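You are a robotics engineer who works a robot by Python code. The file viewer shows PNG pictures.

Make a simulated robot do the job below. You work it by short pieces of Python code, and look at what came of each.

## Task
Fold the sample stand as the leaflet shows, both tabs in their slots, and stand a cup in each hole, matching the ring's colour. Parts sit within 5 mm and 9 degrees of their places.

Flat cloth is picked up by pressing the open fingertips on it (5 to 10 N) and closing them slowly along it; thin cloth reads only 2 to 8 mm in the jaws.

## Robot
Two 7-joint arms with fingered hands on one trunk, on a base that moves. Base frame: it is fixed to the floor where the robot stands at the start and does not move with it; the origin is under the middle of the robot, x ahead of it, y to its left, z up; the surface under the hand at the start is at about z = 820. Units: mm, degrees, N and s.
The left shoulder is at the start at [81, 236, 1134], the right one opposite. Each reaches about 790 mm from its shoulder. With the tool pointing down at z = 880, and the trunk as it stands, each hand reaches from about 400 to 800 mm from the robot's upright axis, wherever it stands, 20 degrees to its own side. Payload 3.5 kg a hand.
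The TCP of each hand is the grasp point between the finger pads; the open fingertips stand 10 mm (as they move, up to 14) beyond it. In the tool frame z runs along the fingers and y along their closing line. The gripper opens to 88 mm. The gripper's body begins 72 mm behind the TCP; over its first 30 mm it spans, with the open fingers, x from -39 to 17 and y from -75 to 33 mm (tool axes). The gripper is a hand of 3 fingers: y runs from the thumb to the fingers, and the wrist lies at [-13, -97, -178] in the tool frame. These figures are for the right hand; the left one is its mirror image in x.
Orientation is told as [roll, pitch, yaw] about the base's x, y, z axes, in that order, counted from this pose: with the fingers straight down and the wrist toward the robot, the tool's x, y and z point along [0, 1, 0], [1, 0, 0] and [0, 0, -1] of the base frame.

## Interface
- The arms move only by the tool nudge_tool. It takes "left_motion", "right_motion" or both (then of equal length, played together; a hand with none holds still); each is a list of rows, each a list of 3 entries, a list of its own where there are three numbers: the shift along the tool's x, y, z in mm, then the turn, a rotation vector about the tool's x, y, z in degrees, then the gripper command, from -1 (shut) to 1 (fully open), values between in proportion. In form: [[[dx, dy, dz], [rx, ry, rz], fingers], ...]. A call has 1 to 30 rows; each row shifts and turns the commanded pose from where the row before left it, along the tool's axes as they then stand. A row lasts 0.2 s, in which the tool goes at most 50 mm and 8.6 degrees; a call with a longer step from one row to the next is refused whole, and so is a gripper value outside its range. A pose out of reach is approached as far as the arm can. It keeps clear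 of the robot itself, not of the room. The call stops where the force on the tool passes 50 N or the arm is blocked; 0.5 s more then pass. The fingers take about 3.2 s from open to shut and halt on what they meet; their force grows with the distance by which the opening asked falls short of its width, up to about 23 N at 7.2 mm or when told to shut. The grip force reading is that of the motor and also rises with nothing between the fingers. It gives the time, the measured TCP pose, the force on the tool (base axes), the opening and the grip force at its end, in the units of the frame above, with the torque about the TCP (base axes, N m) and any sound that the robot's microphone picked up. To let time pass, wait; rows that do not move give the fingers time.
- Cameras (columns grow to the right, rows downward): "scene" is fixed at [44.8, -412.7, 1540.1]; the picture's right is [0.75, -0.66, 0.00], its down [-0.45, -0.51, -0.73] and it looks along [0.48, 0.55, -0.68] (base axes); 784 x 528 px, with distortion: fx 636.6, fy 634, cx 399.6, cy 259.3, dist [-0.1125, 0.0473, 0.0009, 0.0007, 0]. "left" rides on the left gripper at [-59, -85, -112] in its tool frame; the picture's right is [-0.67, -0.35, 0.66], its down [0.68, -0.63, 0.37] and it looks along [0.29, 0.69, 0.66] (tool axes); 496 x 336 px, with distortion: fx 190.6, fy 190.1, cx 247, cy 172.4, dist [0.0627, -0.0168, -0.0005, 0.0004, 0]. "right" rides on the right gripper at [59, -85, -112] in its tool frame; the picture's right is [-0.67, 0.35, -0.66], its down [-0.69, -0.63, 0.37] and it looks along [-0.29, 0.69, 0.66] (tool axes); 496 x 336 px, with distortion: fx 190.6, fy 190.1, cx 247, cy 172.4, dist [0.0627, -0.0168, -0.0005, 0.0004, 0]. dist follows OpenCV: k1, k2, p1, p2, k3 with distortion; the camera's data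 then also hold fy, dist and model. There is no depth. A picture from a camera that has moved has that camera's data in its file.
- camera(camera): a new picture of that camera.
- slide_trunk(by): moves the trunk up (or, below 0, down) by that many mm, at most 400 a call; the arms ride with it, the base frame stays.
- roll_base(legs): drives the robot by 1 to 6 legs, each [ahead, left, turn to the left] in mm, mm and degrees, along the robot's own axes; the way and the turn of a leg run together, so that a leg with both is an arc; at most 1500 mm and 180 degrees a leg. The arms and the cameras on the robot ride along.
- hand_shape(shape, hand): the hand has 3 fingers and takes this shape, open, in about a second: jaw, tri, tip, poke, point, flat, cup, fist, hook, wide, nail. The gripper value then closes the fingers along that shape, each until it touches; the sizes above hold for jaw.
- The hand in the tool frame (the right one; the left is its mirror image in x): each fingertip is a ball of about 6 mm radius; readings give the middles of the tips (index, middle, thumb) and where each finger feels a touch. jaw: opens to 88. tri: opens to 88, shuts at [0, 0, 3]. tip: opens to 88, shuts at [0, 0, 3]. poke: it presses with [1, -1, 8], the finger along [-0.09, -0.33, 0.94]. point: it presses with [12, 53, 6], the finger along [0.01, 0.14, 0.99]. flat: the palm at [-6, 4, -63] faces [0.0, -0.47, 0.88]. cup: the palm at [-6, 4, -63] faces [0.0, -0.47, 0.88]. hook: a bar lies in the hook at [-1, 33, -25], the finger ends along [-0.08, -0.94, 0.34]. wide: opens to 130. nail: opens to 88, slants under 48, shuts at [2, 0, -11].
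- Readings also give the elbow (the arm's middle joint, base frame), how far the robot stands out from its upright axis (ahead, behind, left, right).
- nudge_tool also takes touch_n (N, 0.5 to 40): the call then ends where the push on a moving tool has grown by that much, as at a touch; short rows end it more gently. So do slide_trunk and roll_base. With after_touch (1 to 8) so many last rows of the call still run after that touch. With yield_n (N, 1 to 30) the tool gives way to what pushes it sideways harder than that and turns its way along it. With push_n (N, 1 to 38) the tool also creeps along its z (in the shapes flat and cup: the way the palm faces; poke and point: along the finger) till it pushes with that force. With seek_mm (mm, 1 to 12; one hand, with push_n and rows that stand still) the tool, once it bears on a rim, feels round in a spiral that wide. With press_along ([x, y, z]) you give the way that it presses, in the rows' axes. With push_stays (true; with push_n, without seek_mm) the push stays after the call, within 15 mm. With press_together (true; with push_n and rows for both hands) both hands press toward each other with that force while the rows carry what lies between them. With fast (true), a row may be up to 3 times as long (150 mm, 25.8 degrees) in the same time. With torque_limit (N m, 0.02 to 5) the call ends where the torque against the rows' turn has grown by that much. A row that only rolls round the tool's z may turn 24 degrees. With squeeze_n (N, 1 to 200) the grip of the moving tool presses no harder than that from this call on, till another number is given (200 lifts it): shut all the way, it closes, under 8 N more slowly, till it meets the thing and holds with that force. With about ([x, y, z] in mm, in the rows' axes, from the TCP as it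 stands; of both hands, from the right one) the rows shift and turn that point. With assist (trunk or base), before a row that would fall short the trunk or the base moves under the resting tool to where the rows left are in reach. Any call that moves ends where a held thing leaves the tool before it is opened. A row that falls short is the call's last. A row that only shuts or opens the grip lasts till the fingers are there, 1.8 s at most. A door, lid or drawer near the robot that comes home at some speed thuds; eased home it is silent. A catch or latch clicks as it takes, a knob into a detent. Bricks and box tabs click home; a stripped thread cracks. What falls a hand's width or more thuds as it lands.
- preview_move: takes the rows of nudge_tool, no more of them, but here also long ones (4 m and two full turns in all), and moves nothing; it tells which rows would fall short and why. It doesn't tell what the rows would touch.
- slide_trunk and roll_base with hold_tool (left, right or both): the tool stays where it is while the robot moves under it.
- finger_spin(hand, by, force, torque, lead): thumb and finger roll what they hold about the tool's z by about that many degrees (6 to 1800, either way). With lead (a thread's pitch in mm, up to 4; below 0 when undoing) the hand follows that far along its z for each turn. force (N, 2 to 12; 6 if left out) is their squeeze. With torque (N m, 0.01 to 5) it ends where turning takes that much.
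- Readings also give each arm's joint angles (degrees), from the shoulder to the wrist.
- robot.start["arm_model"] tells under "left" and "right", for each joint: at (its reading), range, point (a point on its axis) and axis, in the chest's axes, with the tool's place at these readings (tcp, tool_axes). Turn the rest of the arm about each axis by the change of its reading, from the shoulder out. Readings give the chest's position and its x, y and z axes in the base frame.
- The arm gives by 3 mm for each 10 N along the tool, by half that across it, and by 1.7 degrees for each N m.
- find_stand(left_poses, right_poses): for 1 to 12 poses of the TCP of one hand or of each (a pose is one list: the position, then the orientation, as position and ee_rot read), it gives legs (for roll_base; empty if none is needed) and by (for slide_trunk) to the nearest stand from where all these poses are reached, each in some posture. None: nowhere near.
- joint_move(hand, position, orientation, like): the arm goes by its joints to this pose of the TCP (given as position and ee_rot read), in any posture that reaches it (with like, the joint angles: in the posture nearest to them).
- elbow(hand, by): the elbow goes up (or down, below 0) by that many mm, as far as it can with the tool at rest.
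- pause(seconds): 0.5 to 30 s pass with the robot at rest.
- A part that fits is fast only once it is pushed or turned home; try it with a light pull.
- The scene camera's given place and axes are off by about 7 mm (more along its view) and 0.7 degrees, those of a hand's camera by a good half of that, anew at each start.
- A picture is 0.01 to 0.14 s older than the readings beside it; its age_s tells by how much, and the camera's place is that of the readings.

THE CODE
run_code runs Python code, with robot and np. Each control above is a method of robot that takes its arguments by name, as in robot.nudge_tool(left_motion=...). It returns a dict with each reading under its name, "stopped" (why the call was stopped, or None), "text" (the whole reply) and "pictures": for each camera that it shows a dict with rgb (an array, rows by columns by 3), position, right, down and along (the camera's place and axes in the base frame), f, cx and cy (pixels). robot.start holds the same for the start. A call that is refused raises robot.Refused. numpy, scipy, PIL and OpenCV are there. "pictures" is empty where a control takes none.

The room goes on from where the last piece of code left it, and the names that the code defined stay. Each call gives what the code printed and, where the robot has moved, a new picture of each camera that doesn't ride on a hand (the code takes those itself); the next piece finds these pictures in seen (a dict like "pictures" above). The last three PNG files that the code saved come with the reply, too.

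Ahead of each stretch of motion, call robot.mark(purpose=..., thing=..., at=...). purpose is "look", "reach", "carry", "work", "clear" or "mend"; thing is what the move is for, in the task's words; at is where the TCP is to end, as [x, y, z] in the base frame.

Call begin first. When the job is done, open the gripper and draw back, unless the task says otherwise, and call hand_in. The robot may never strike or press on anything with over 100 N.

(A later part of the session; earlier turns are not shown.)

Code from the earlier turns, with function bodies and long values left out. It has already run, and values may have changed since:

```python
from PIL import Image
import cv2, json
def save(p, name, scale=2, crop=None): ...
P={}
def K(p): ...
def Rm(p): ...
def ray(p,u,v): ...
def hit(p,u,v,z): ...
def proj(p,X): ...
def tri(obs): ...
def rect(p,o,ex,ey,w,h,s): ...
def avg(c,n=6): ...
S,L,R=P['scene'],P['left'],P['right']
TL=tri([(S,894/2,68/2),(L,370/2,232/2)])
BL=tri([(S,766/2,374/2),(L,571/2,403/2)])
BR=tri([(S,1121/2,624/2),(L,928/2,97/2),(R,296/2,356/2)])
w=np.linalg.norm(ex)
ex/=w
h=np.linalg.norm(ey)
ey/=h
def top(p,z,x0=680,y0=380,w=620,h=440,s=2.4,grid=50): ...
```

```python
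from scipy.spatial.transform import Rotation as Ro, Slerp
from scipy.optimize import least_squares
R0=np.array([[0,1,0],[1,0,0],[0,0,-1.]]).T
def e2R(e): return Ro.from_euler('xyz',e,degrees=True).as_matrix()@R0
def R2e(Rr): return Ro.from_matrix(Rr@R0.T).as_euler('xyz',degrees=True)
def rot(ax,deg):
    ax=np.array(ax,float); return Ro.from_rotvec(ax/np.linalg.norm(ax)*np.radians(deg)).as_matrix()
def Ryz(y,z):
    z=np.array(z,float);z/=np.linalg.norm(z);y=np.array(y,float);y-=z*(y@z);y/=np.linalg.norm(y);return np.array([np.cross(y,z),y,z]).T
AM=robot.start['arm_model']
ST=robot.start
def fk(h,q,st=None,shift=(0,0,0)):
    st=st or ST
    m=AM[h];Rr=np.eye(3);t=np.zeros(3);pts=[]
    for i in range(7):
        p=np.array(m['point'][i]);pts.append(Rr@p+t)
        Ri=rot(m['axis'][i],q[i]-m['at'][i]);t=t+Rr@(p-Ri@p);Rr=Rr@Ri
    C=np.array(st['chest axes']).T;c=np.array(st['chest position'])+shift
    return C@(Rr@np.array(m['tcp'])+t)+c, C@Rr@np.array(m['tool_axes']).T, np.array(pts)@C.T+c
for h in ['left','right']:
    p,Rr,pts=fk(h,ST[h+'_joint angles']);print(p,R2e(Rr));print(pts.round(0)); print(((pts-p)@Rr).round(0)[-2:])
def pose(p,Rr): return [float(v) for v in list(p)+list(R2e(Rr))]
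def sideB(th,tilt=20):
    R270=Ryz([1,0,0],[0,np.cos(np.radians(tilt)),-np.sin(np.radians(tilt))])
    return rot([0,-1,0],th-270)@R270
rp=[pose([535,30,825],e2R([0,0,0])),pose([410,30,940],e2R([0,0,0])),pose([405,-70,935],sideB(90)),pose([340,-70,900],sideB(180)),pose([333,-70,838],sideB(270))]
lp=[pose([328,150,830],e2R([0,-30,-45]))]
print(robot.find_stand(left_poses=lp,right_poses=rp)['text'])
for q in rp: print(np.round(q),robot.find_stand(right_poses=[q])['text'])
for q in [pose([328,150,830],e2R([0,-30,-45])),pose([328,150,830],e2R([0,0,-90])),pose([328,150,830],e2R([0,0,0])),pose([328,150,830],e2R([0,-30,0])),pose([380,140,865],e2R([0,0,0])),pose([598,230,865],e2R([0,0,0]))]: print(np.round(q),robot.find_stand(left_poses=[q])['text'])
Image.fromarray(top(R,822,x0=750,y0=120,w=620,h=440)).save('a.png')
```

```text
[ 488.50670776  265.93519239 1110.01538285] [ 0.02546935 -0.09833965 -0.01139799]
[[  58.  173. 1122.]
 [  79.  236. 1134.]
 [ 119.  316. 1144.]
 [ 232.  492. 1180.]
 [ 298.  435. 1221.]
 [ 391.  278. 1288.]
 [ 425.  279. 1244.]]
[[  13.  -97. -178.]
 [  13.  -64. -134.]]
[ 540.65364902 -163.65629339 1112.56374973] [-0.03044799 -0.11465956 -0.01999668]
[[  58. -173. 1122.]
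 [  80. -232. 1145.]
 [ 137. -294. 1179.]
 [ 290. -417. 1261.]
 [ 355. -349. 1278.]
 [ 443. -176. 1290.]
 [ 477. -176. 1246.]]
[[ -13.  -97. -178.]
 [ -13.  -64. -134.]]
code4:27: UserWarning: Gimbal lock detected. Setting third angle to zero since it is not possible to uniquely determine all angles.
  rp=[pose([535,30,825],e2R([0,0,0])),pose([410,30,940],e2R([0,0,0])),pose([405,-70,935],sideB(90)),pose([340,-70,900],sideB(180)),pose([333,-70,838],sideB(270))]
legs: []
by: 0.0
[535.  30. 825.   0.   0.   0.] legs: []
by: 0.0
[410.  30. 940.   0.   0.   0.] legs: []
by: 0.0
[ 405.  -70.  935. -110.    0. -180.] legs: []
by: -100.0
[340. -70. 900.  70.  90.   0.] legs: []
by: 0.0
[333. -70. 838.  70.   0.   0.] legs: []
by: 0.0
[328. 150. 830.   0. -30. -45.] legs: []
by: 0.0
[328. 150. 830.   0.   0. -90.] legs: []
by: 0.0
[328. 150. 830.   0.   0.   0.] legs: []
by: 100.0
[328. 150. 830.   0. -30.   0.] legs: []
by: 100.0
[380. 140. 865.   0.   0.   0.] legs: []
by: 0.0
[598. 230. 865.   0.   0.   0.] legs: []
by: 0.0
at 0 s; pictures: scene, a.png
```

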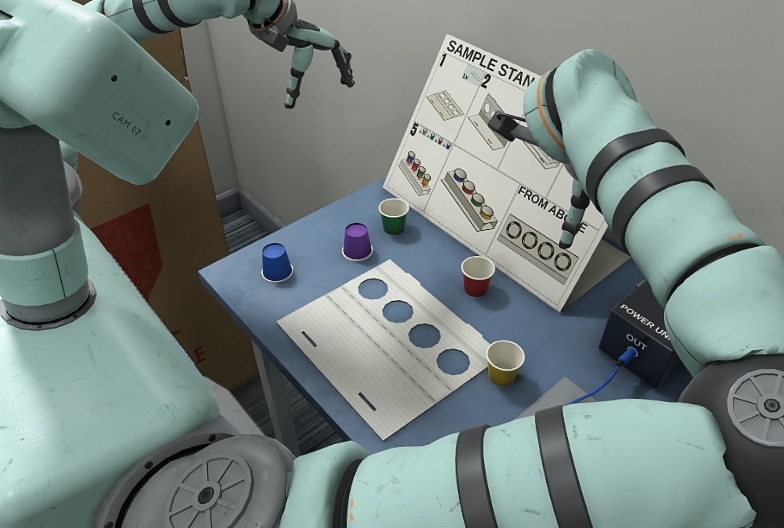

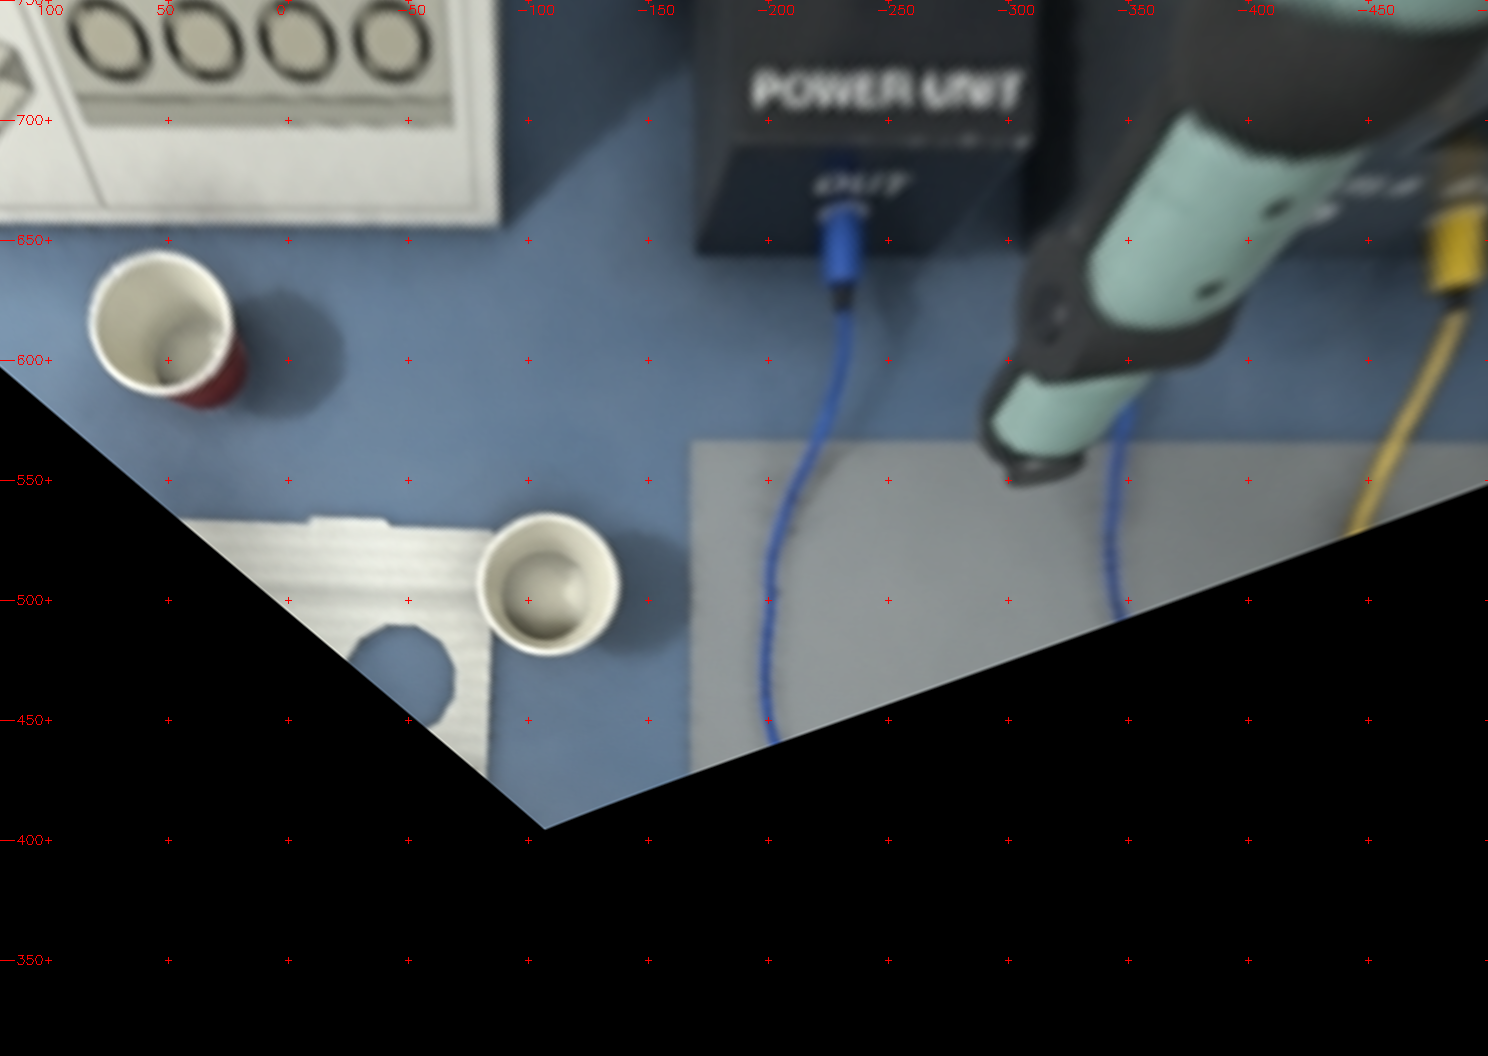

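```python
import warnings; warnings.filterwarnings('ignore')
def cur(h,st=None):
    st=st or ST
    return np.array(st[h+'_position'],float), e2R(st[h+'_ee_rot'])
def rows_from(p0,R0_,wps):
    rows=[];p=np.array(p0,float);Rr=R0_
    for (p1,R1,g) in wps:
        d=Rr.T@(np.array(p1)-p); rv=Ro.from_matrix(Rr.T@R1).as_rotvec(degrees=True)
        rows.append([[float(v) for v in d],[float(v) for v in rv],float(g)]);p=np.array(p1,float);Rr=R1
    return rows
def chain(a1,a2,a3,s=15,A=29,T=71):
    t1,t2,t3=np.radians([a1,a1+a2,a1+a2+a3])
    return A*np.cos(t1)+T*np.cos(t2)+s*np.cos(t3), A*np.sin(t1)+T*np.sin(t2)+s*np.sin(t3)
def Rside(th,phi):
    t=np.radians(th);f=np.radians(phi)
    d=np.array([np.cos(t),0,np.sin(t)]);n=np.array([-np.sin(t),0,np.cos(t)])
    return Ryz(n,np.cos(f)*np.array([0,1,0])+np.sin(f)*d)
def RL(lean,yaw=-90): return rot([0,0,1],yaw+90)@Ryz([0,-1,0],[np.sin(np.radians(lean)),0,-np.cos(np.radians(lean))])
def planR(sh,phi0=-20):
    w=[([512,-30,900],R0,0),([512,-30,825],R0,0),([460,-30,905],R0,0),([360,-30,935],R0,0),([380,-60,990],R0,0),([400,-110,980],rot([1,0,0],40)@e2R([0,0,90]),0),([403,-100,945],Rside(90,phi0),0)]
    for a in [(90,0,0),(90,20,15),(90,45,25),(90,70,35),(90,72,65),(90,75,90),(90,90,90),(90,90,105)]:
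        u,w_=chain(*a);th=sum(a);w.append(([403+u,-62,822+w_],Rside(th,phi0+(20-phi0)*min(1,(th-90)/180)),0))
    return [(np.array(p)+sh,Rr,g) for p,Rr,g in w]
for sh in [(0,0,0),(80,0,0),(150,0,0)]:
    sh=np.array(sh)
    print(sh)
    print('R',robot.preview_move(right_motion=rows_from(*cur('right'),planR(sh)))['text'])
    print('L',robot.preview_move(left_motion=rows_from(*cur('left'),[(np.array([322,70,900])+sh,RL(40),1),(np.array([322,70,829])+sh,RL(40),1)]))['text'])
```

```text
[0 0 0]
R right hand would fall short: row 6, 7, 9, 10, 11, 12, 13, 14, 15 (row 6: joint 4, 5 at its end (1 is at the shoulder); short by 49.0 mm and 86.0 degrees; another posture of the arm reaches the last pose; with assist the robot looks for a place from which the rows are in reach)
right fingertips at the last pose, as now bent (base frame): [[381.0, -59.0, 854.0], [386.0, -63.0, 841.0], [287.0, -61.0, 824.0]]
L left hand would fall short: row 1, 2 (row 1: joint 4 at its end (1 is at the shoulder); short by 202.0 mm and 58.0 degrees; the last pose is in reach with the trunk moved by 50.0 mm; with assist the robot looks for a place from which the rows are in reach)
left fingertips at the last pose, as now bent (base frame): [[319.0, 20.0, 826.0], [331.0, 19.0, 834.0], [323.0, 119.0, 830.0]]
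[80  0  0]
R right hand would fall short: row 9, 10, 11, 12, 13, 14, 15 (row 9: joint 5, 7 at its end (1 is at the shoulder); short by 23.0 mm and 24.0 degrees; another posture of the arm reaches the last pose; with assist the robot looks for a place from which the rows are in reach)
right fingertips at the last pose, as now bent (base frame): [[461.0, -59.0, 854.0], [466.0, -63.0, 841.0], [367.0, -61.0, 824.0]]
L every row is in reach
left fingertips at the last pose, as now bent (base frame): [[399.0, 20.0, 826.0], [411.0, 19.0, 834.0], [403.0, 119.0, 830.0]]
[150   0   0]
R right hand would fall short: row 9, 10, 11, 12, 13, 14, 15 (row 9: joint 5, 7 at its end (1 is at the shoulder); short by 17.0 mm and 16.0 degrees; another posture of the arm reaches the last pose; with assist the robot looks for a place from which the rows are in reach)
right fingertips at the last pose, as now bent (base frame): [[531.0, -59.0, 854.0], [536.0, -63.0, 841.0], [437.0, -62.0, 824.0]]
L every row is in reach
left fingertips at the last pose, as now bent (base frame): [[469.0, 20.0, 826.0], [481.0, 19.0, 834.0], [473.0, 119.0, 830.0]]
at 0 s; pictures: scene
```

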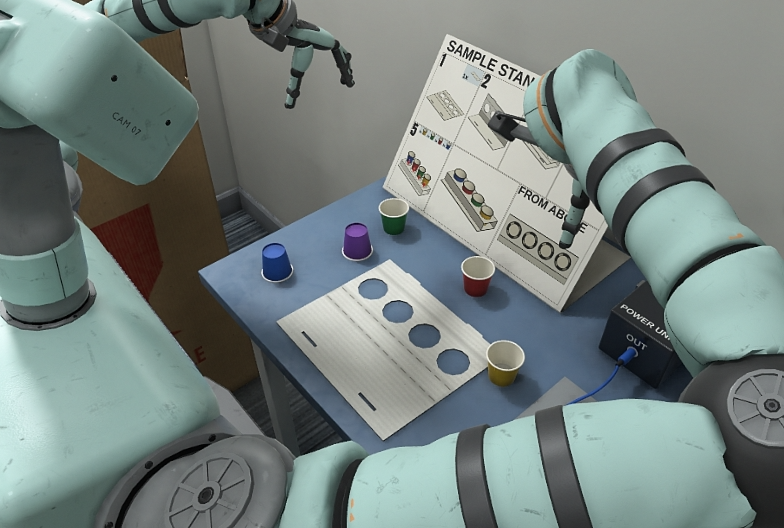

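```python
def rotm(a,t):
    c,s=np.cos(t),np.sin(t);x,y,z=a
    return np.array([[c+x*x*(1-c),x*y*(1-c)-z*s,x*z*(1-c)+y*s],[y*x*(1-c)+z*s,c+y*y*(1-c),y*z*(1-c)-x*s],[z*x*(1-c)-y*s,z*y*(1-c)+x*s,c+z*z*(1-c)]])
MM={h:dict(P=np.array(AM[h]['point']),A=np.array(AM[h]['axis'])/np.linalg.norm(AM[h]['axis'],axis=1)[:,None],at=np.array(AM[h]['at']),tcp=np.array(AM[h]['tcp']),T=Ro.from_matrix(np.array(AM[h]['tool_axes']).T).as_matrix(),rng=np.array(AM[h]['range'])) for h in AM}
def fkj(h,q,C,c):
    m=MM[h];Rr=C.copy();t=c.copy();pts=np.zeros((7,3));ax=np.zeros((7,3))
    for i in range(7):
        p=m['P'][i];pts[i]=Rr@p+t;ax[i]=Rr@m['A'][i]
        Ri=rotm(m['A'][i],np.radians(q[i]-m['at'][i]));t=t+Rr@(p-Ri@p);Rr=Rr@Ri
    tcp=Rr@m['tcp']+t
    J=np.vstack([np.cross(ax,tcp-pts).T,200*ax.T])
    return tcp,Rr@m['T'],pts,J
def chest(st=None,shift=(0,0,0)):
    st=st or ST
    return Ro.from_matrix(np.array(st['chest axes']).T).as_matrix(),np.array(st['chest position'])+shift
def ik(h,p,Rr,q0,Cc,it=40,lim=True,ns=0.0):
    q=np.array(q0,float);rg=MM[h]['rng']
    for k in range(it):
        t,Rt,pts,J=fkj(h,q,*Cc)
        e=np.r_[np.array(p)-t,200*Ro.from_matrix(Rr@Rt.T).as_rotvec()]
        if np.linalg.norm(e)<0.3 and k>2: break
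        Ji=J.T@np.linalg.inv(J@J.T+25*np.eye(6))
        dq=np.degrees(Ji@e)
        if ns and k<3:
            g=np.clip((rg[:,0]+30-q)/30,0,None)-np.clip((q-rg[:,1]+30)/30,0,None)
            dq+=(np.eye(7)-Ji@J)@g*ns
        mx=np.abs(dq).max()
        if mx>20:dq*=20/mx
        q+=dq
        if lim:q=np.clip(q,rg[:,0],rg[:,1])
    return q,np.linalg.norm(e),pts
def dense(p0,R0_,wps,mm=25,dg=6):
    out=[];p=np.array(p0,float);Rr=R0_
    for w in wps:
        p1,R1=np.array(w[0],float),w[1]
        rv=Ro.from_matrix(Rr.T@R1).as_rotvec()
        n=max(1,int(np.ceil(max(np.linalg.norm(p1-p)/mm,np.degrees(np.linalg.norm(rv))/dg))))
        for k in range(1,n+1): out.append((p+(p1-p)*k/n,Rr@Ro.from_rotvec(rv*k/n).as_matrix(),k==n))
        p,Rr=p1,R1
    return out
def follow(h,q,wps,Cc,lim=False,ns=2,show=True,start=None):
    t,Rt,_,_=fkj(h,np.array(q,float),*Cc);rg=MM[h]['rng'];worst=1e9;we=0
    for p,Rr,key in dense(t,Rt,wps):
        q,e,pts=ik(h,p,Rr,q,Cc,lim=lim,ns=ns)
        worst=min(worst,np.min(np.r_[q-rg[:,0],rg[:,1]-q]));we=max(we,e)
        if key and show: print(p.round(),q.round(),round(e,1),'elb',pts[3].round(),'wr',pts[5].round())
    return q,worst,we
np.set_printoptions(suppress=True,linewidth=170)
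Cc=chest(shift=(-100,0,0))
follow('right',ST['right_joint angles'],planR(np.zeros(3)),Cc)
w=planR(np.zeros(3))[7:]
rng=np.random.default_rng(0);rg=MM['right']['rng']
for k in range(60):
    q,e,pts=ik('right',w[0][0],w[0][1],rng.uniform(rg[:,0],rg[:,1]),Cc,it=80)
    if e<1:
        q2,worst,we=follow('right',q,w,Cc,show=False)
        print(q.round(),pts[3].round(),'->',q2.round(),round(worst),round(we,1))
```

```text
[512. -30. 900.] [  98.   35.  -89.   83. -144.   76. -121.] 0.0 elb [ 279. -285. 1149.] wr [ 415.  -43. 1078.]
[512. -30. 825.] [  91.   31.  -93.   78. -148.   69. -115.] 0.0 elb [ 279. -273. 1107.] wr [ 415.  -43. 1003.]
[460. -30. 905.] [ 102.   39.  -94.   97. -145.   78. -110.] 0.0 elb [ 274. -299. 1177.] wr [ 363.  -43. 1083.]
[360. -30. 935.] [ 111.   44.  -97.  120. -148.   89.  -97.] 0.0 elb [ 262. -307. 1225.] wr [ 263.  -43. 1113.]
[380. -60. 990.] [ 116.   52.  -95.  120. -139.   86. -105.] 0.0 elb [ 239. -342. 1257.] wr [ 283.  -73. 1168.]
[ 400. -110.  980.] [ 108.   65. -123.   93. -130.  -63. -111.] 0.0 elb [ 210. -415. 1220.] wr [ 413. -299. 1054.]
[ 403. -100.  945.] [  93.   48. -104.   62. -143. -113. -159.] 0.0 elb [ 257. -358. 1138.] wr [ 500. -263. 1018.]
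[403. -62. 937.] [  93.   44. -104.   61. -144. -108. -161.] 0.0 elb [ 265. -337. 1131.] wr [ 500. -225. 1010.]
[370. -62. 930.] [  92.   59.  -99.   91. -174.  -70. -200.] 0.0 elb [ 229. -406. 1153.] wr [ 421. -233. 1027.]
[339. -62. 906.] [  80.   67.  -89.  109. -205.  -42. -227.] 0.0 elb [ 194. -449. 1127.] wr [ 347. -238. 1006.]
[322. -62. 871.] [  70.   69.  -87.  117. -240.  -19. -246.] 0.0 elb [ 173. -466. 1094.] wr [ 294. -240.  964.]
[325. -62. 862.] [  51.   66.  -69.  119. -293.  -17. -233.] 0.1 elb [ 136. -477. 1036.] wr [ 268. -239.  942.]
[331. -62. 855.] [  27.   55.  -45.  119. -308.  -23. -259.] 0.1 elb [  72. -462.  947.] wr [ 247. -236.  917.]
[332. -62. 836.] [  19.   48.  -40.  116. -314.  -17. -279.] 0.0 elb [  41. -444.  912.] wr [ 235. -233.  885.]
[336. -62. 837.] [  17.   45.  -40.  112. -316.   -3. -298.] 0.0 elb [  30. -435.  900.] wr [ 230. -233.  859.]
[  58.   18.   -6.   60. -151.  164.  -52.] [ 222. -279.  958.] -> [   7.   29.  -23.  112. -107.   25. -174.] -2 0.0
[  59.   24.  -16.   60. -127.  148.  -40.] [ 226. -300.  969.] -> [   8.   32.  -25.  112. -106.   21. -171.] 1 0.0
[  58.   18.   -6.   60. -151.  164.  -52.] [ 222. -279.  958.] -> [   7.   29.  -23.  112. -107.   25. -174.] -2 0.0
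[ 70.  40. -55.  61. -76. 118. -33.] [ 243. -350. 1038.] -> [  17.   46.  -41.  112. -148.    2. -109.] 15 0.0
[  93.   44. -104.   61. -145. -108. -161.] [ 265. -338. 1131.] -> [  17.   45.  -40.  112. -316.   -3. -298.] -152 0.3
[ 107.   36. -137.   61.  -10.  114.  -69.] [ 276. -288. 1179.] -> [  60.   61.  -97.  114.  -64.  -46. -143.] 11 0.0
[ 107.   35. -139.   61.   -9.  115.  -70.] [ 276. -285. 1180.] -> [  59.   61.  -96.  114.  -64.  -46. -144.] 10 0.0
[ 66.  36. -43.  61. -89. 125. -32.] [ 237. -341. 1014.] -> [  17.   45.  -40.  112. -137.    3. -121.] 25 0.0
[ 110.   32. -147.   60.   -4.  118.  -76.] [ 278. -267. 1187.] -> [  56.   61.  -92.  114.  -66.  -42. -146.] 2 0.0
[ 78.  44. -74.  61. -58. 112. -38.] [ 252. -354. 1075.] -> [  18.   46.  -41.  113. -160.    2.  -97.] 4 0.0
[  60.   26.  -21.   60. -119.  142.  -37.] [ 227. -309.  976.] -> [  10.   35.  -29.  112. -105.   16. -167.] 5 0.0
[  58.   18.   -7.   60. -149.  163.  -51.] [ 223. -280.  958.] -> [   7.   29.  -23.  112. -107.   24. -173.] -1 0.0
[ 69.  39. -53.  61. -78. 119. -33.] [ 241. -348. 1033.] -> [  17.   45.  -41.  112. -146.    2. -111.] 18 0.0
[  59.   24.  -18.   60. -125.  146.  -39.] [ 226. -303.  971.] -> [   9.   33.  -26.  112. -106.   20. -170.] 2 0.0
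[  82.   44.  -82.   61. -160. -110. -150.] [ 256. -352. 1091.] -> [  17.   45.  -40.  112. -315.   -3. -299.] -151 0.1
[ 110.   32. -147.   60.   -4.  118.  -76.] [ 278. -267. 1187.] -> [  56.   61.  -92.  114.  -66.  -42. -146.] 2 0.0
[  59.   21.  -11.   60. -138.  154.  -44.] [ 224. -290.  963.] -> [   8.   30.  -24.  112. -107.   23. -173.] -1 0.0
[ 75.  42. -67.  61. -64. 114. -36.] [ 248. -354. 1061.] -> [  18.   46.  -41.  113. -156.    2. -100.] 7 0.0
[  59.   23.  -16.   60. -128.  148.  -40.] [ 225. -299.  968.] -> [   8.   32.  -25.  112. -106.   21. -171.] 1 0.0
[ 80.  44. -78.  61. -55. 111. -39.] [ 254. -354. 1083.] -> [  18.   46.  -41.  113. -161.    2.  -95.] 2 0.0
[ 105.   38. -131.   61.  -14.  112.  -65.] [ 275. -299. 1172.] -> [  63.   60. -101.  113.  -62.  -49. -142.] 17 0.0
[  61.   29.  -26.   60. -111.  137.  -35.] [ 229. -318.  984.] -> [  13.   40.  -34.  112. -107.    9. -158.] 14 0.0
[  60.   26.  -22.   60. -118.  141.  -36.] [ 227. -311.  977.] -> [  10.   36.  -29.  112. -105.   15. -166.] 6 0.0
at 0 s; pictures: none, as the robot has not moved
```

```python
def planR(sh,phi0=-20,phi1=20):
    w=[([512,-35,900],R0,0),([512,-35,825],R0,0),([360,-35,935],R0,0),([380,-60,990],R0,0),([400,-80,990],e2R([0,0,80]),0),([400,-90,980],rot([1,0,0],15)@e2R([0,0,160]),0),([403,-90,945],Rside(90,phi0),0)]
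    for a in [(90,0,0),(90,20,15),(90,45,25),(90,70,35),(90,72,65),(90,75,90),(90,90,90),(90,90,105)]:
        u,w_=chain(*a);th=sum(a);w.append(([403+u,-66,822+w_],Rside(th,phi0+(phi1-phi0)*min(1,(th-90)/180)),0))
    return [(np.array(p)+sh,Rr,g) for p,Rr,g in w]
follow('right',ST['right_joint angles'],planR(np.zeros(3)),chest(shift=(-100,0,0)))
print()
follow('right',ST['right_joint angles'],planR(np.zeros(3),-30,30),chest(shift=(-100,0,0)))
for sh in [(60,0,0),(100,0,0),(140,0,0),(100,-50,0)]:
  for ph in [(-20,20),(-35,30),(-5,20)]:
    print(sh,ph,robot.preview_move(right_motion=rows_from(*cur('right'),planR(np.array(sh),*ph)))['text'].split('\n')[0])
```

```text
[512. -35. 900.] [  97.   36.  -89.   83. -144.   76. -121.] 0.0 elb [ 278. -290. 1149.] wr [ 415.  -48. 1078.]
[512. -35. 825.] [  91.   32.  -92.   78. -148.   69. -115.] 0.0 elb [ 278. -278. 1107.] wr [ 415.  -48. 1003.]
[360. -35. 935.] [ 111.   45.  -97.  121. -148.   89.  -97.] 0.0 elb [ 261. -313. 1224.] wr [ 263.  -48. 1113.]
[380. -60. 990.] [ 116.   52.  -95.  120. -139.   86. -106.] 0.0 elb [ 239. -343. 1256.] wr [ 283.  -73. 1168.]
[400. -80. 990.] [ 100.   62.  -84.  101.  -77.   57. -224.] 0.0 elb [ 223. -405. 1201.] wr [ 396. -178. 1168.]
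[400. -90. 980.] [  92.   43.  -71.   67.  -88.  122. -340.] 0.1 elb [ 267. -331. 1143.] wr [ 495. -156. 1146.]
[403. -90. 945.] [  67.   41.  -47.   61.  -85.  126. -395.] 0.1 elb [ 234. -361. 1029.] wr [ 500. -253. 1018.]
[403. -66. 937.] [  66.   37.  -45.   61.  -87.  124. -393.] 0.1 elb [ 237. -345. 1018.] wr [ 500. -229. 1010.]
[370. -66. 930.] [  53.   45.  -36.   90.  -92.  101. -399.] 0.1 elb [ 188. -401.  987.] wr [ 421. -237. 1027.]
[339. -66. 906.] [  44.   53.  -38.  108.  -95.   76. -415.] 0.1 elb [ 143. -443.  982.] wr [ 347. -242. 1006.]
[322. -66. 871.] [  43.   62.  -52.  116.  -97.   44. -431.] 0.2 elb [ 124. -472. 1006.] wr [ 294. -244.  964.]
[325. -66. 862.] [  66.   69.  -88.  120. -161.    7. -372.] 0.3 elb [ 163. -471. 1083.] wr [ 268. -243.  943.]
[331. -66. 855.] [  70.   67. -100.  120. -240.   27. -330.] 0.1 elb [ 176. -461. 1087.] wr [ 247. -240.  917.]
[332. -66. 836.] [  72.   62. -109.  117. -255.   43. -338.] 0.1 elb [ 191. -445. 1079.] wr [ 235. -237.  885.]
[336. -66. 837.] [  68.   60. -108.  113. -269.   55. -346.] 0.1 elb [ 189. -441. 1057.] wr [ 230. -237.  859.]

[512. -35. 900.] [  97.   36.  -89.   83. -144.   76. -121.] 0.0 elb [ 278. -290. 1149.] wr [ 415.  -48. 1078.]
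[512. -35. 825.] [  91.   32.  -92.   78. -148.   69. -115.] 0.0 elb [ 278. -278. 1107.] wr [ 415.  -48. 1003.]
[360. -35. 935.] [ 111.   45.  -97.  121. -148.   89.  -97.] 0.0 elb [ 261. -313. 1224.] wr [ 263.  -48. 1113.]
[380. -60. 990.] [ 116.   52.  -95.  120. -139.   86. -106.] 0.0 elb [ 239. -343. 1256.] wr [ 283.  -73. 1168.]
[400. -80. 990.] [ 100.   62.  -84.  101.  -77.   57. -224.] 0.0 elb [ 223. -405. 1201.] wr [ 396. -178. 1168.]
[400. -90. 980.] [  92.   43.  -71.   67.  -88.  122. -340.] 0.1 elb [ 267. -331. 1143.] wr [ 495. -156. 1146.]
[403. -90. 945.] [  72.   43.  -52.   64.  -85.  123. -387.] 0.1 elb [ 241. -363. 1051.] wr [ 500. -238. 1045.]
[403. -66. 937.] [  71.   39.  -51.   63.  -87.  121. -384.] 0.1 elb [ 245. -347. 1041.] wr [ 500. -214. 1037.]
[370. -66. 930.] [  55.   48.  -39.   94.  -91.   96. -390.] 0.1 elb [ 190. -410. 1001.] wr [ 410. -231. 1041.]
[339. -66. 906.] [  45.   55.  -40.  110.  -94.   72. -411.] 0.1 elb [ 144. -450.  992.] wr [ 341. -241. 1009.]
[322. -66. 871.] [  44.   62.  -53.  115.  -94.   45. -434.] 0.1 elb [ 129. -471. 1010.] wr [ 299. -244.  966.]
[325. -66. 862.] [  72.   69.  -94.  119. -132.    7. -400.] 0.0 elb [ 175. -464. 1102.] wr [ 279. -241.  954.]
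[331. -66. 855.] [  85.   65. -113.  122. -229.   29. -338.] 0.2 elb [ 201. -442. 1132.] wr [ 253. -233.  941.]
[332. -66. 836.] [  94.   56. -131.  121. -244.   54. -345.] 0.1 elb [ 236. -397. 1145.] wr [ 235. -226.  914.]
[336. -66. 837.] [  93.   50. -136.  119. -257.   75. -357.] 0.1 elb [ 248. -377. 1130.] wr [ 222. -226.  887.]
(60, 0, 0) (-20, 20) right hand would fall short: row 5, 6, 7, 8, 9, 10, 11, 12, 13 (row 5: joint 7 at its end (1 is at the shoulder); short by 7.0 mm and 20.0 degrees; another posture of the arm reaches the last pose; with assist the robot looks for a place from which the rows are in reach)
(60, 0, 0) (-35, 30) right hand would fall short: row 5, 6, 7, 8, 9, 10, 11, 12, 13 (row 5: joint 7 at its end (1 is at the shoulder); short by 7.0 mm and 20.0 degrees; another posture of the arm reaches the last pose; with assist the robot looks for a place from which the rows are in reach)
(60, 0, 0) (-5, 20) right hand would fall short: row 5, 6, 7, 8, 9, 10, 11, 12, 13, 14, 15 (row 5: joint 7 at its end (1 is at the shoulder); short by 7.0 mm and 20.0 degrees; another posture of the arm reaches the last pose; with assist the robot looks for a place from which the rows are in reach)
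(100, 0, 0) (-20, 20) right hand would fall short: row 5, 6, 7, 8, 9, 10, 11, 12, 13 (row 5: joint 7 at its end (1 is at the shoulder); short by 9.0 mm and 25.0 degrees; another posture of the arm reaches the last pose; with assist the robot looks for a place from which the rows are in reach)
(100, 0, 0) (-35, 30) right hand would fall short: row 5, 6, 7, 8, 9, 10, 11, 12, 13 (row 5: joint 7 at its end (1 is at the shoulder); short by 9.0 mm and 25.0 degrees; another posture of the arm reaches the last pose; with assist the robot looks for a place from which the rows are in reach)
(100, 0, 0) (-5, 20) right hand would fall short: row 5, 6, 7, 8, 9, 10, 11, 12, 13, 14, 15 (row 5: joint 7 at its end (1 is at the shoulder); short by 9.0 mm and 25.0 degrees; another posture of the arm reaches the last pose; with assist the robot looks for a place from which the rows are in reach)
(140, 0, 0) (-20, 20) right hand would fall short: row 5, 6, 7, 8, 9, 10, 11, 12, 13 (row 5: joint 7 at its end (1 is at the shoulder); short by 11.0 mm and 31.0 degrees; another posture of the arm reaches the last pose; with assist the robot looks for a place from which the rows are in reach)
(140, 0, 0) (-35, 30) right hand would fall short: row 5, 6, 7, 8, 9, 10, 11, 12, 13 (row 5: joint 7 at its end (1 is at the shoulder); short by 11.0 mm and 31.0 degrees; another posture of the arm reaches the last pose; with assist the robot looks for a place from which the rows are in reach)
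(140, 0, 0) (-5, 20) right hand would fall short: row 5, 6, 7, 8, 9, 10, 11, 12, 13, 14, 15 (row 5: joint 7 at its end (1 is at the shoulder); short by 11.0 mm and 31.0 degrees; another posture of the arm reaches the last pose; with assist the robot looks for a place from which the rows are in reach)
(100, -50, 0) (-20, 20) right hand would fall short: row 5, 6, 7, 8, 9, 10, 11, 12, 13 (row 5: joint 7 at its end (1 is at the shoulder); short by 11.0 mm and 31.0 degrees; another posture of the arm reaches the last pose; with assist the robot looks for a place from which the rows are in reach)
(100, -50, 0) (-35, 30) right hand would fall short: row 5, 6, 7, 8, 9, 10, 11, 12, 13 (row 5: joint 7 at its end (1 is at the shoulder); short by 11.0 mm and 31.0 degrees; another posture of the arm reaches the last pose; with assist the robot looks for a place from which the rows are in reach)
(100, -50, 0) (-5, 20) right hand would fall short: row 5, 6, 7, 8, 9, 10, 11, 12, 13, 14, 15 (row 5: joint 7 at its end (1 is at the shoulder); short by 11.0 mm and 31.0 degrees; another posture of the arm reaches the last pose; with assist the robot looks for a place from which the rows are in reach)
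at 0 s; pictures: scene
```

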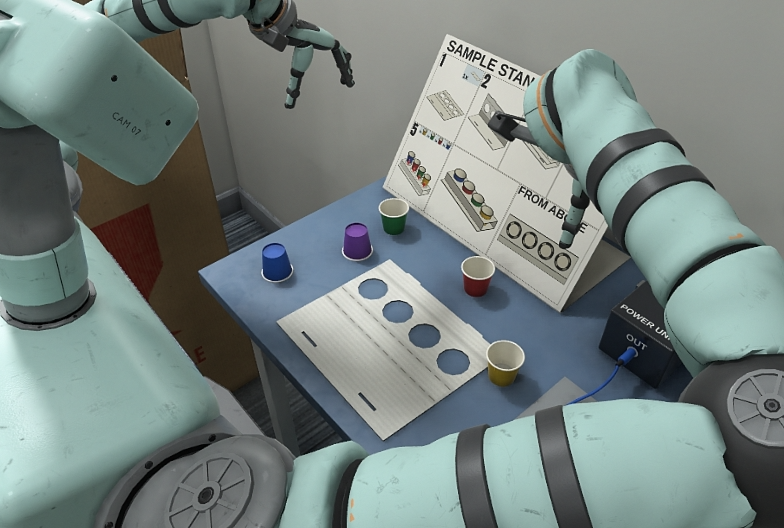

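```python
FOLD=[(90,0,0),(90,20,15),(90,45,25),(90,70,35),(90,72,65),(90,75,90),(90,90,90),(90,90,105)]
def foldw(phi0,phi1):
    w=[]
    for a in FOLD:
        u,w_=chain(*a);th=sum(a);w.append((np.array([403+u,-66,822+w_]),Rside(th,phi0+(phi1-phi0)*min(1,(th-90)/180)),0))
    return w
def planR2(sh,phi0=-20,phi1=20,show=False):
    Cc=chest(shift=-np.array(sh))
    w=[([512,-35,900],R0,0),([512,-35,825],R0,0),([360,-35,935],R0,0),([380,-80,990],R0,0)]
    qa,_,_=follow('right',ST['right_joint angles'],w,Cc,show=False)
    qb,e,_=ik('right',[403,-110,955],Rside(90,phi0),[75,42,-67,61,-64,114,-36],Cc)
    for s in [.2,.4,.6,.8,1]:
        p,Rr,pts,_=fkj('right',qa+(qb-qa)*s,*Cc);w.append((p,Rr,0))
        if show: print(p.round(),R2e(Rr).round(),pts[5].round())
    w+=foldw(phi0,phi1)
    if show: follow('right',qb,foldw(phi0,phi1),Cc)
    return [(np.array(p)+sh,Rr,g) for p,Rr,g in w]
planR2(np.array([110,0,0]),show=True)
planR2(np.array([130,50,0]),show=True)
planR2(np.array([130,0,80]),show=True)
for sh in [(80,0,0),(120,0,0),(160,0,0),(120,60,0),(130,0,80)]:
  for ph in [(-20,20),(-30,30),(-20,12)]:
    print(sh,ph,robot.preview_move(right_motion=rows_from(*cur('right'),planR2(np.array(sh),*ph)))['text'].split('\n')[0][:200])
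```

```text
[388. -93. 963.] [  6.  19. -32.] [ 341. -102. 1160.]
[386. -96. 943.] [ -4.  37. -69.] [ 396. -125. 1144.]
[382. -95. 935.] [ -33.   42. -117.] [ 444. -162. 1117.]
[387. -96. 941.] [ -58.   26. -157.] [ 480. -212. 1078.]
[ 403. -110.  955.] [-70.   0. 180.] [ 500. -273. 1028.]
[403. -66. 937.] [ 77.  41. -68.  56. -66. 117. -39.] 0.0 elb [ 243. -345. 1064.] wr [ 500. -229. 1010.]
[370. -66. 930.] [ 66.  54. -59.  87. -68.  86. -44.] 0.0 elb [ 198. -417. 1054.] wr [ 421. -237. 1027.]
[339. -66. 906.] [ 55.  61. -55. 106. -78.  63. -57.] 0.0 elb [ 156. -455. 1036.] wr [ 347. -242. 1006.]
[322. -66. 871.] [ 46.  62. -55. 114. -93.  42. -73.] 0.0 elb [ 124. -470. 1015.] wr [ 294. -244.  964.]
[325. -66. 862.] [  42.   62.  -57.  117. -113.   26.  -79.] 0.0 elb [ 109. -474. 1005.] wr [ 268. -243.  943.]
[331. -66. 855.] [  32.   58.  -50.  117. -142.   18.  -82.] 0.0 elb [  80. -469.  968.] wr [ 247. -240.  917.]
[332. -66. 836.] [  24.   52.  -45.  114. -152.   13.  -91.] 0.0 elb [  52. -454.  932.] wr [ 235. -237.  885.]
[336. -66. 837.] [  19.   47.  -42.  111. -153.    1. -101.] 0.0 elb [  31. -439.  908.] wr [ 230. -237.  859.]
[387. -90. 964.] [  7.  19. -31.] [ 340. -101. 1161.]
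[385. -94. 946.] [ -3.  38. -68.] [ 395. -125. 1146.]
[382. -93. 938.] [ -33.   43. -117.] [ 443. -162. 1119.]
[387. -95. 943.] [ -58.   27. -157.] [ 480. -212. 1079.]
[ 403. -110.  955.] [-70.   0. 180.] [ 500. -273. 1028.]
[403. -66. 937.] [ 81.  31. -69.  43. -67. 120. -41.] 0.0 elb [ 240. -337. 1065.] wr [ 500. -229. 1010.]
[370. -66. 930.] [ 71.  45. -60.  80. -70.  85. -41.] 0.0 elb [ 204. -425. 1049.] wr [ 421. -237. 1027.]
[339. -66. 906.] [ 61.  52. -58. 100. -82.  61. -52.] 0.0 elb [ 168. -466. 1028.] wr [ 347. -242. 1006.]
[322. -66. 871.] [ 54.  54. -60. 109. -99.  41. -64.] 0.0 elb [ 142. -484. 1007.] wr [ 294. -244.  964.]
[325. -66. 862.] [  50.   54.  -62.  112. -125.   27.  -66.] 0.0 elb [ 129. -489.  995.] wr [ 268. -243.  943.]
[331. -66. 855.] [  39.   50.  -55.  113. -153.   23.  -72.] 0.0 elb [  97. -483.  952.] wr [ 247. -240.  917.]
[332. -66. 836.] [  31.   44.  -49.  110. -163.   18.  -84.] 0.0 elb [  64. -467.  913.] wr [ 235. -237.  885.]
[336. -66. 837.] [  24.   38.  -43.  106. -164.    7.  -97.] 0.0 elb [  36. -448.  885.] wr [ 230. -237.  859.]
[383. -87. 964.] [  9.  22. -30.] [ 340. -108. 1161.]
[383. -88. 947.] [ -1.  42. -67.] [ 394. -135. 1144.]
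[384. -88. 941.] [ -35.   47. -120.] [ 441. -173. 1116.]
[390. -93. 945.] [ -61.   28. -160.] [ 477. -219. 1077.]
[ 403. -110.  955.] [-70.   0. 180.] [ 500. -273. 1028.]
[403. -66. 937.] [ 85.  42. -67.  53. -66. 124. -37.] 0.0 elb [ 234. -336. 1025.] wr [ 500. -229. 1010.]
[370. -66. 930.] [ 75.  55. -57.  85. -67.  93. -40.] 0.0 elb [ 193. -411. 1014.] wr [ 421. -237. 1027.]
[339. -66. 906.] [ 64.  63. -51. 105. -75.  70. -53.] 0.0 elb [ 152. -453.  995.] wr [ 347. -242. 1006.]
[322. -66. 871.] [ 54.  66. -51. 116. -89.  49. -68.] 0.0 elb [ 121. -473.  975.] wr [ 294. -244.  964.]
[325. -66. 862.] [  51.   67.  -52.  121. -108.   33.  -76.] 0.0 elb [ 107. -480.  967.] wr [ 268. -243.  943.]
[331. -66. 855.] [  43.   65.  -49.  123. -138.   24.  -75.] 0.0 elb [  91. -480.  939.] wr [ 247. -240.  917.]
[332. -66. 836.] [  34.   59.  -44.  122. -153.   21.  -82.] 0.0 elb [  68. -471.  897.] wr [ 235. -237.  885.]
[336. -66. 837.] [  26.   52.  -38.  119. -158.   13.  -92.] 0.0 elb [  42. -455.  858.] wr [ 230. -237.  859.]
(80, 0, 0) (-20, 20) every row is in reach
(80, 0, 0) (-30, 30) every row is in reach
(80, 0, 0) (-20, 12) every row is in reach
(120, 0, 0) (-20, 20) every row is in reach
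(120, 0, 0) (-30, 30) every row is in reach
(120, 0, 0) (-20, 12) every row is in reach
(160, 0, 0) (-20, 20) every row is in reach
(160, 0, 0) (-30, 30) every row is in reach
(160, 0, 0) (-20, 12) every row is in reach
(120, 60, 0) (-20, 20) every row is in reach
(120, 60, 0) (-30, 30) every row is in reach
(120, 60, 0) (-20, 12) every row is in reach
(130, 0, 80) (-20, 20) every row is in reach
(130, 0, 80) (-30, 30) every row is in reach
(130, 0, 80) (-20, 12) every row is in reach
at 0 s; pictures: scene
```

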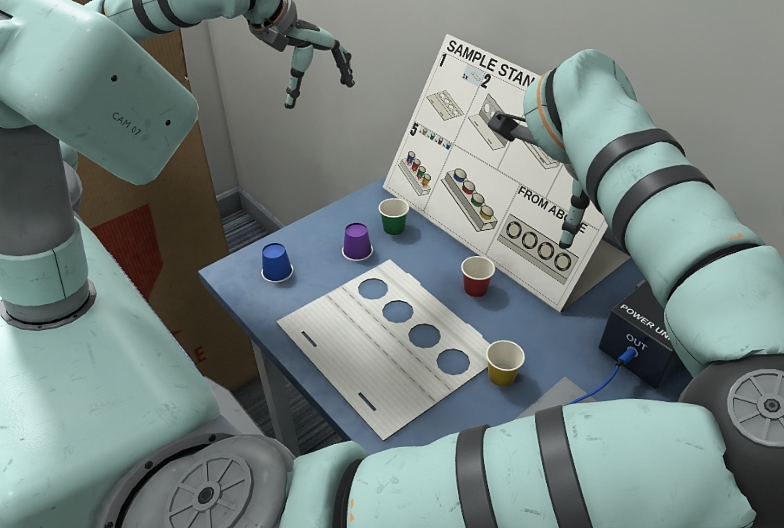

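```python
SHOTS=[]
def keep(c,p,tag):
    p=dict(p);p['cam']=c;p['tag']=tag;p['st']={k:v for k,v in ST.items() if k not in('pictures','arm_model','text')};SHOTS.append(p);return p
for c in P: keep(c,P[c],'start')
def shot(c,tag,n=4): return keep(c,avg(c,n),tag)
def upd(r):
    global ST
    ST={**ST,**r};return r
robot.mark(purpose='reach',thing='sample stand (flat card)',at=[393,266,1107])
r=upd(robot.roll_base(legs=[[-100,0,0]]));print(r['text'])
upd(robot.hand_shape(shape='tip',hand='left'))
r=upd(robot.hand_shape(shape='nail',hand='right'));print(r['text'])
for c in ['scene','left','right']:
    p=shot(c,'back');save(p,c+'.png',2);print(p['position'])
```

```text
t: 1.8
left_position: [394.5, 266.9, 1106.7]
left_ee_rot: [-0.1, 0.2, 0.0]
left_force: [-0.4, 1.3, -0.3]
left_ft_torque: [0.02, 0.02, 0.03]
left_width: 87.8
left_gripper_force: 0.1
left_shape: jaw
left_fingertips: [[-5.4, 49.4, 2.2], [9.3, 50.3, 2.7], [-0.4, -49.8, 0.4]]
left_joint angles: [77.4, 82.3, -35.9, 118.2, 112.9, -108.3, 88.4]
left_elbow: [134.6, 493.3, 1181.9]
right_position: [446.7, -162.5, 1109.5]
right_ee_rot: [0.0, 0.2, 0.0]
right_force: [1.1, 0.0, 0.0]
right_ft_torque: [0.0, 0.02, 0.0]
right_width: 87.6
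right_gripper_force: 0.0
right_shape: jaw
right_fingertips: [[5.2, 49.2, 2.3], [-9.3, 50.4, 3.0], [0.1, -50.8, 1.6]]
right_joint angles: [113.3, 69.2, -78.9, 106.9, -126.8, 91.7, -141.7]
right_elbow: [194.7, -416.7, 1260.7]
trunk travel left (down, up): [-205.0, 249.0]
robot x, y, heading: [-97.8, 0.2, 0.2]
stands out: [610.0, 238.0, 562.0, 483.0]
chest position: [-76.3, 0.3, 1127.7]
chest axes: [[0.986, -0.0001, -0.1666], [0.0, 1.0, -0.0005], [0.1666, 0.0005, 0.986]]
t: 3.5
left_position: [394.6, 266.9, 1107.0]
left_ee_rot: [-0.1, 0.1, 0.0]
left_force: [-0.4, 0.8, -0.3]
left_ft_torque: [0.01, -0.01, -0.01]
left_width: 88.0
left_gripper_force: 0.1
left_shape: tip
left_fingertips: [[-1.0, 49.1, 1.3], [6.5, -2.7, -40.1], [-0.4, -49.8, 0.4]]
left_joint angles: [77.4, 82.5, -35.8, 118.4, 113.0, -108.3, 88.5]
left_elbow: [134.6, 493.3, 1181.9]
right_position: [446.7, -162.6, 1109.8]
right_ee_rot: [0.0, 0.1, 0.0]
right_force: [0.4, -0.2, 0.5]
right_ft_torque: [-0.01, 0.01, 0.0]
right_width: 87.4
right_gripper_force: 0.0
right_shape: nail
right_fingertips: [[2.1, 48.9, 2.0], [-7.8, -2.3, -37.1], [0.1, -50.8, 1.6]]
right_joint angles: [113.4, 69.3, -78.9, 107.1, -126.8, 91.8, -141.6]
right_elbow: [192.6, -418.5, 1262.3]
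trunk travel left (down, up): [-205.0, 249.0]
robot x, y, heading: [-97.5, 0.2, 0.2]
stands out: [602.0, 238.0, 562.0, 484.0]
chest position: [-75.9, 1.2, 1128.2]
chest axes: [[0.9859, -0.0001, -0.1671], [0.0, 1.0, -0.0004], [0.1671, 0.0004, 0.9859]]
[  44.8 -412.7 1540.1]
[ 309.6  208.6 1219.4]
[ 363.5 -103.  1222.1]
at 4 s; pictures: scene, scene.png, left.png, right.png
```

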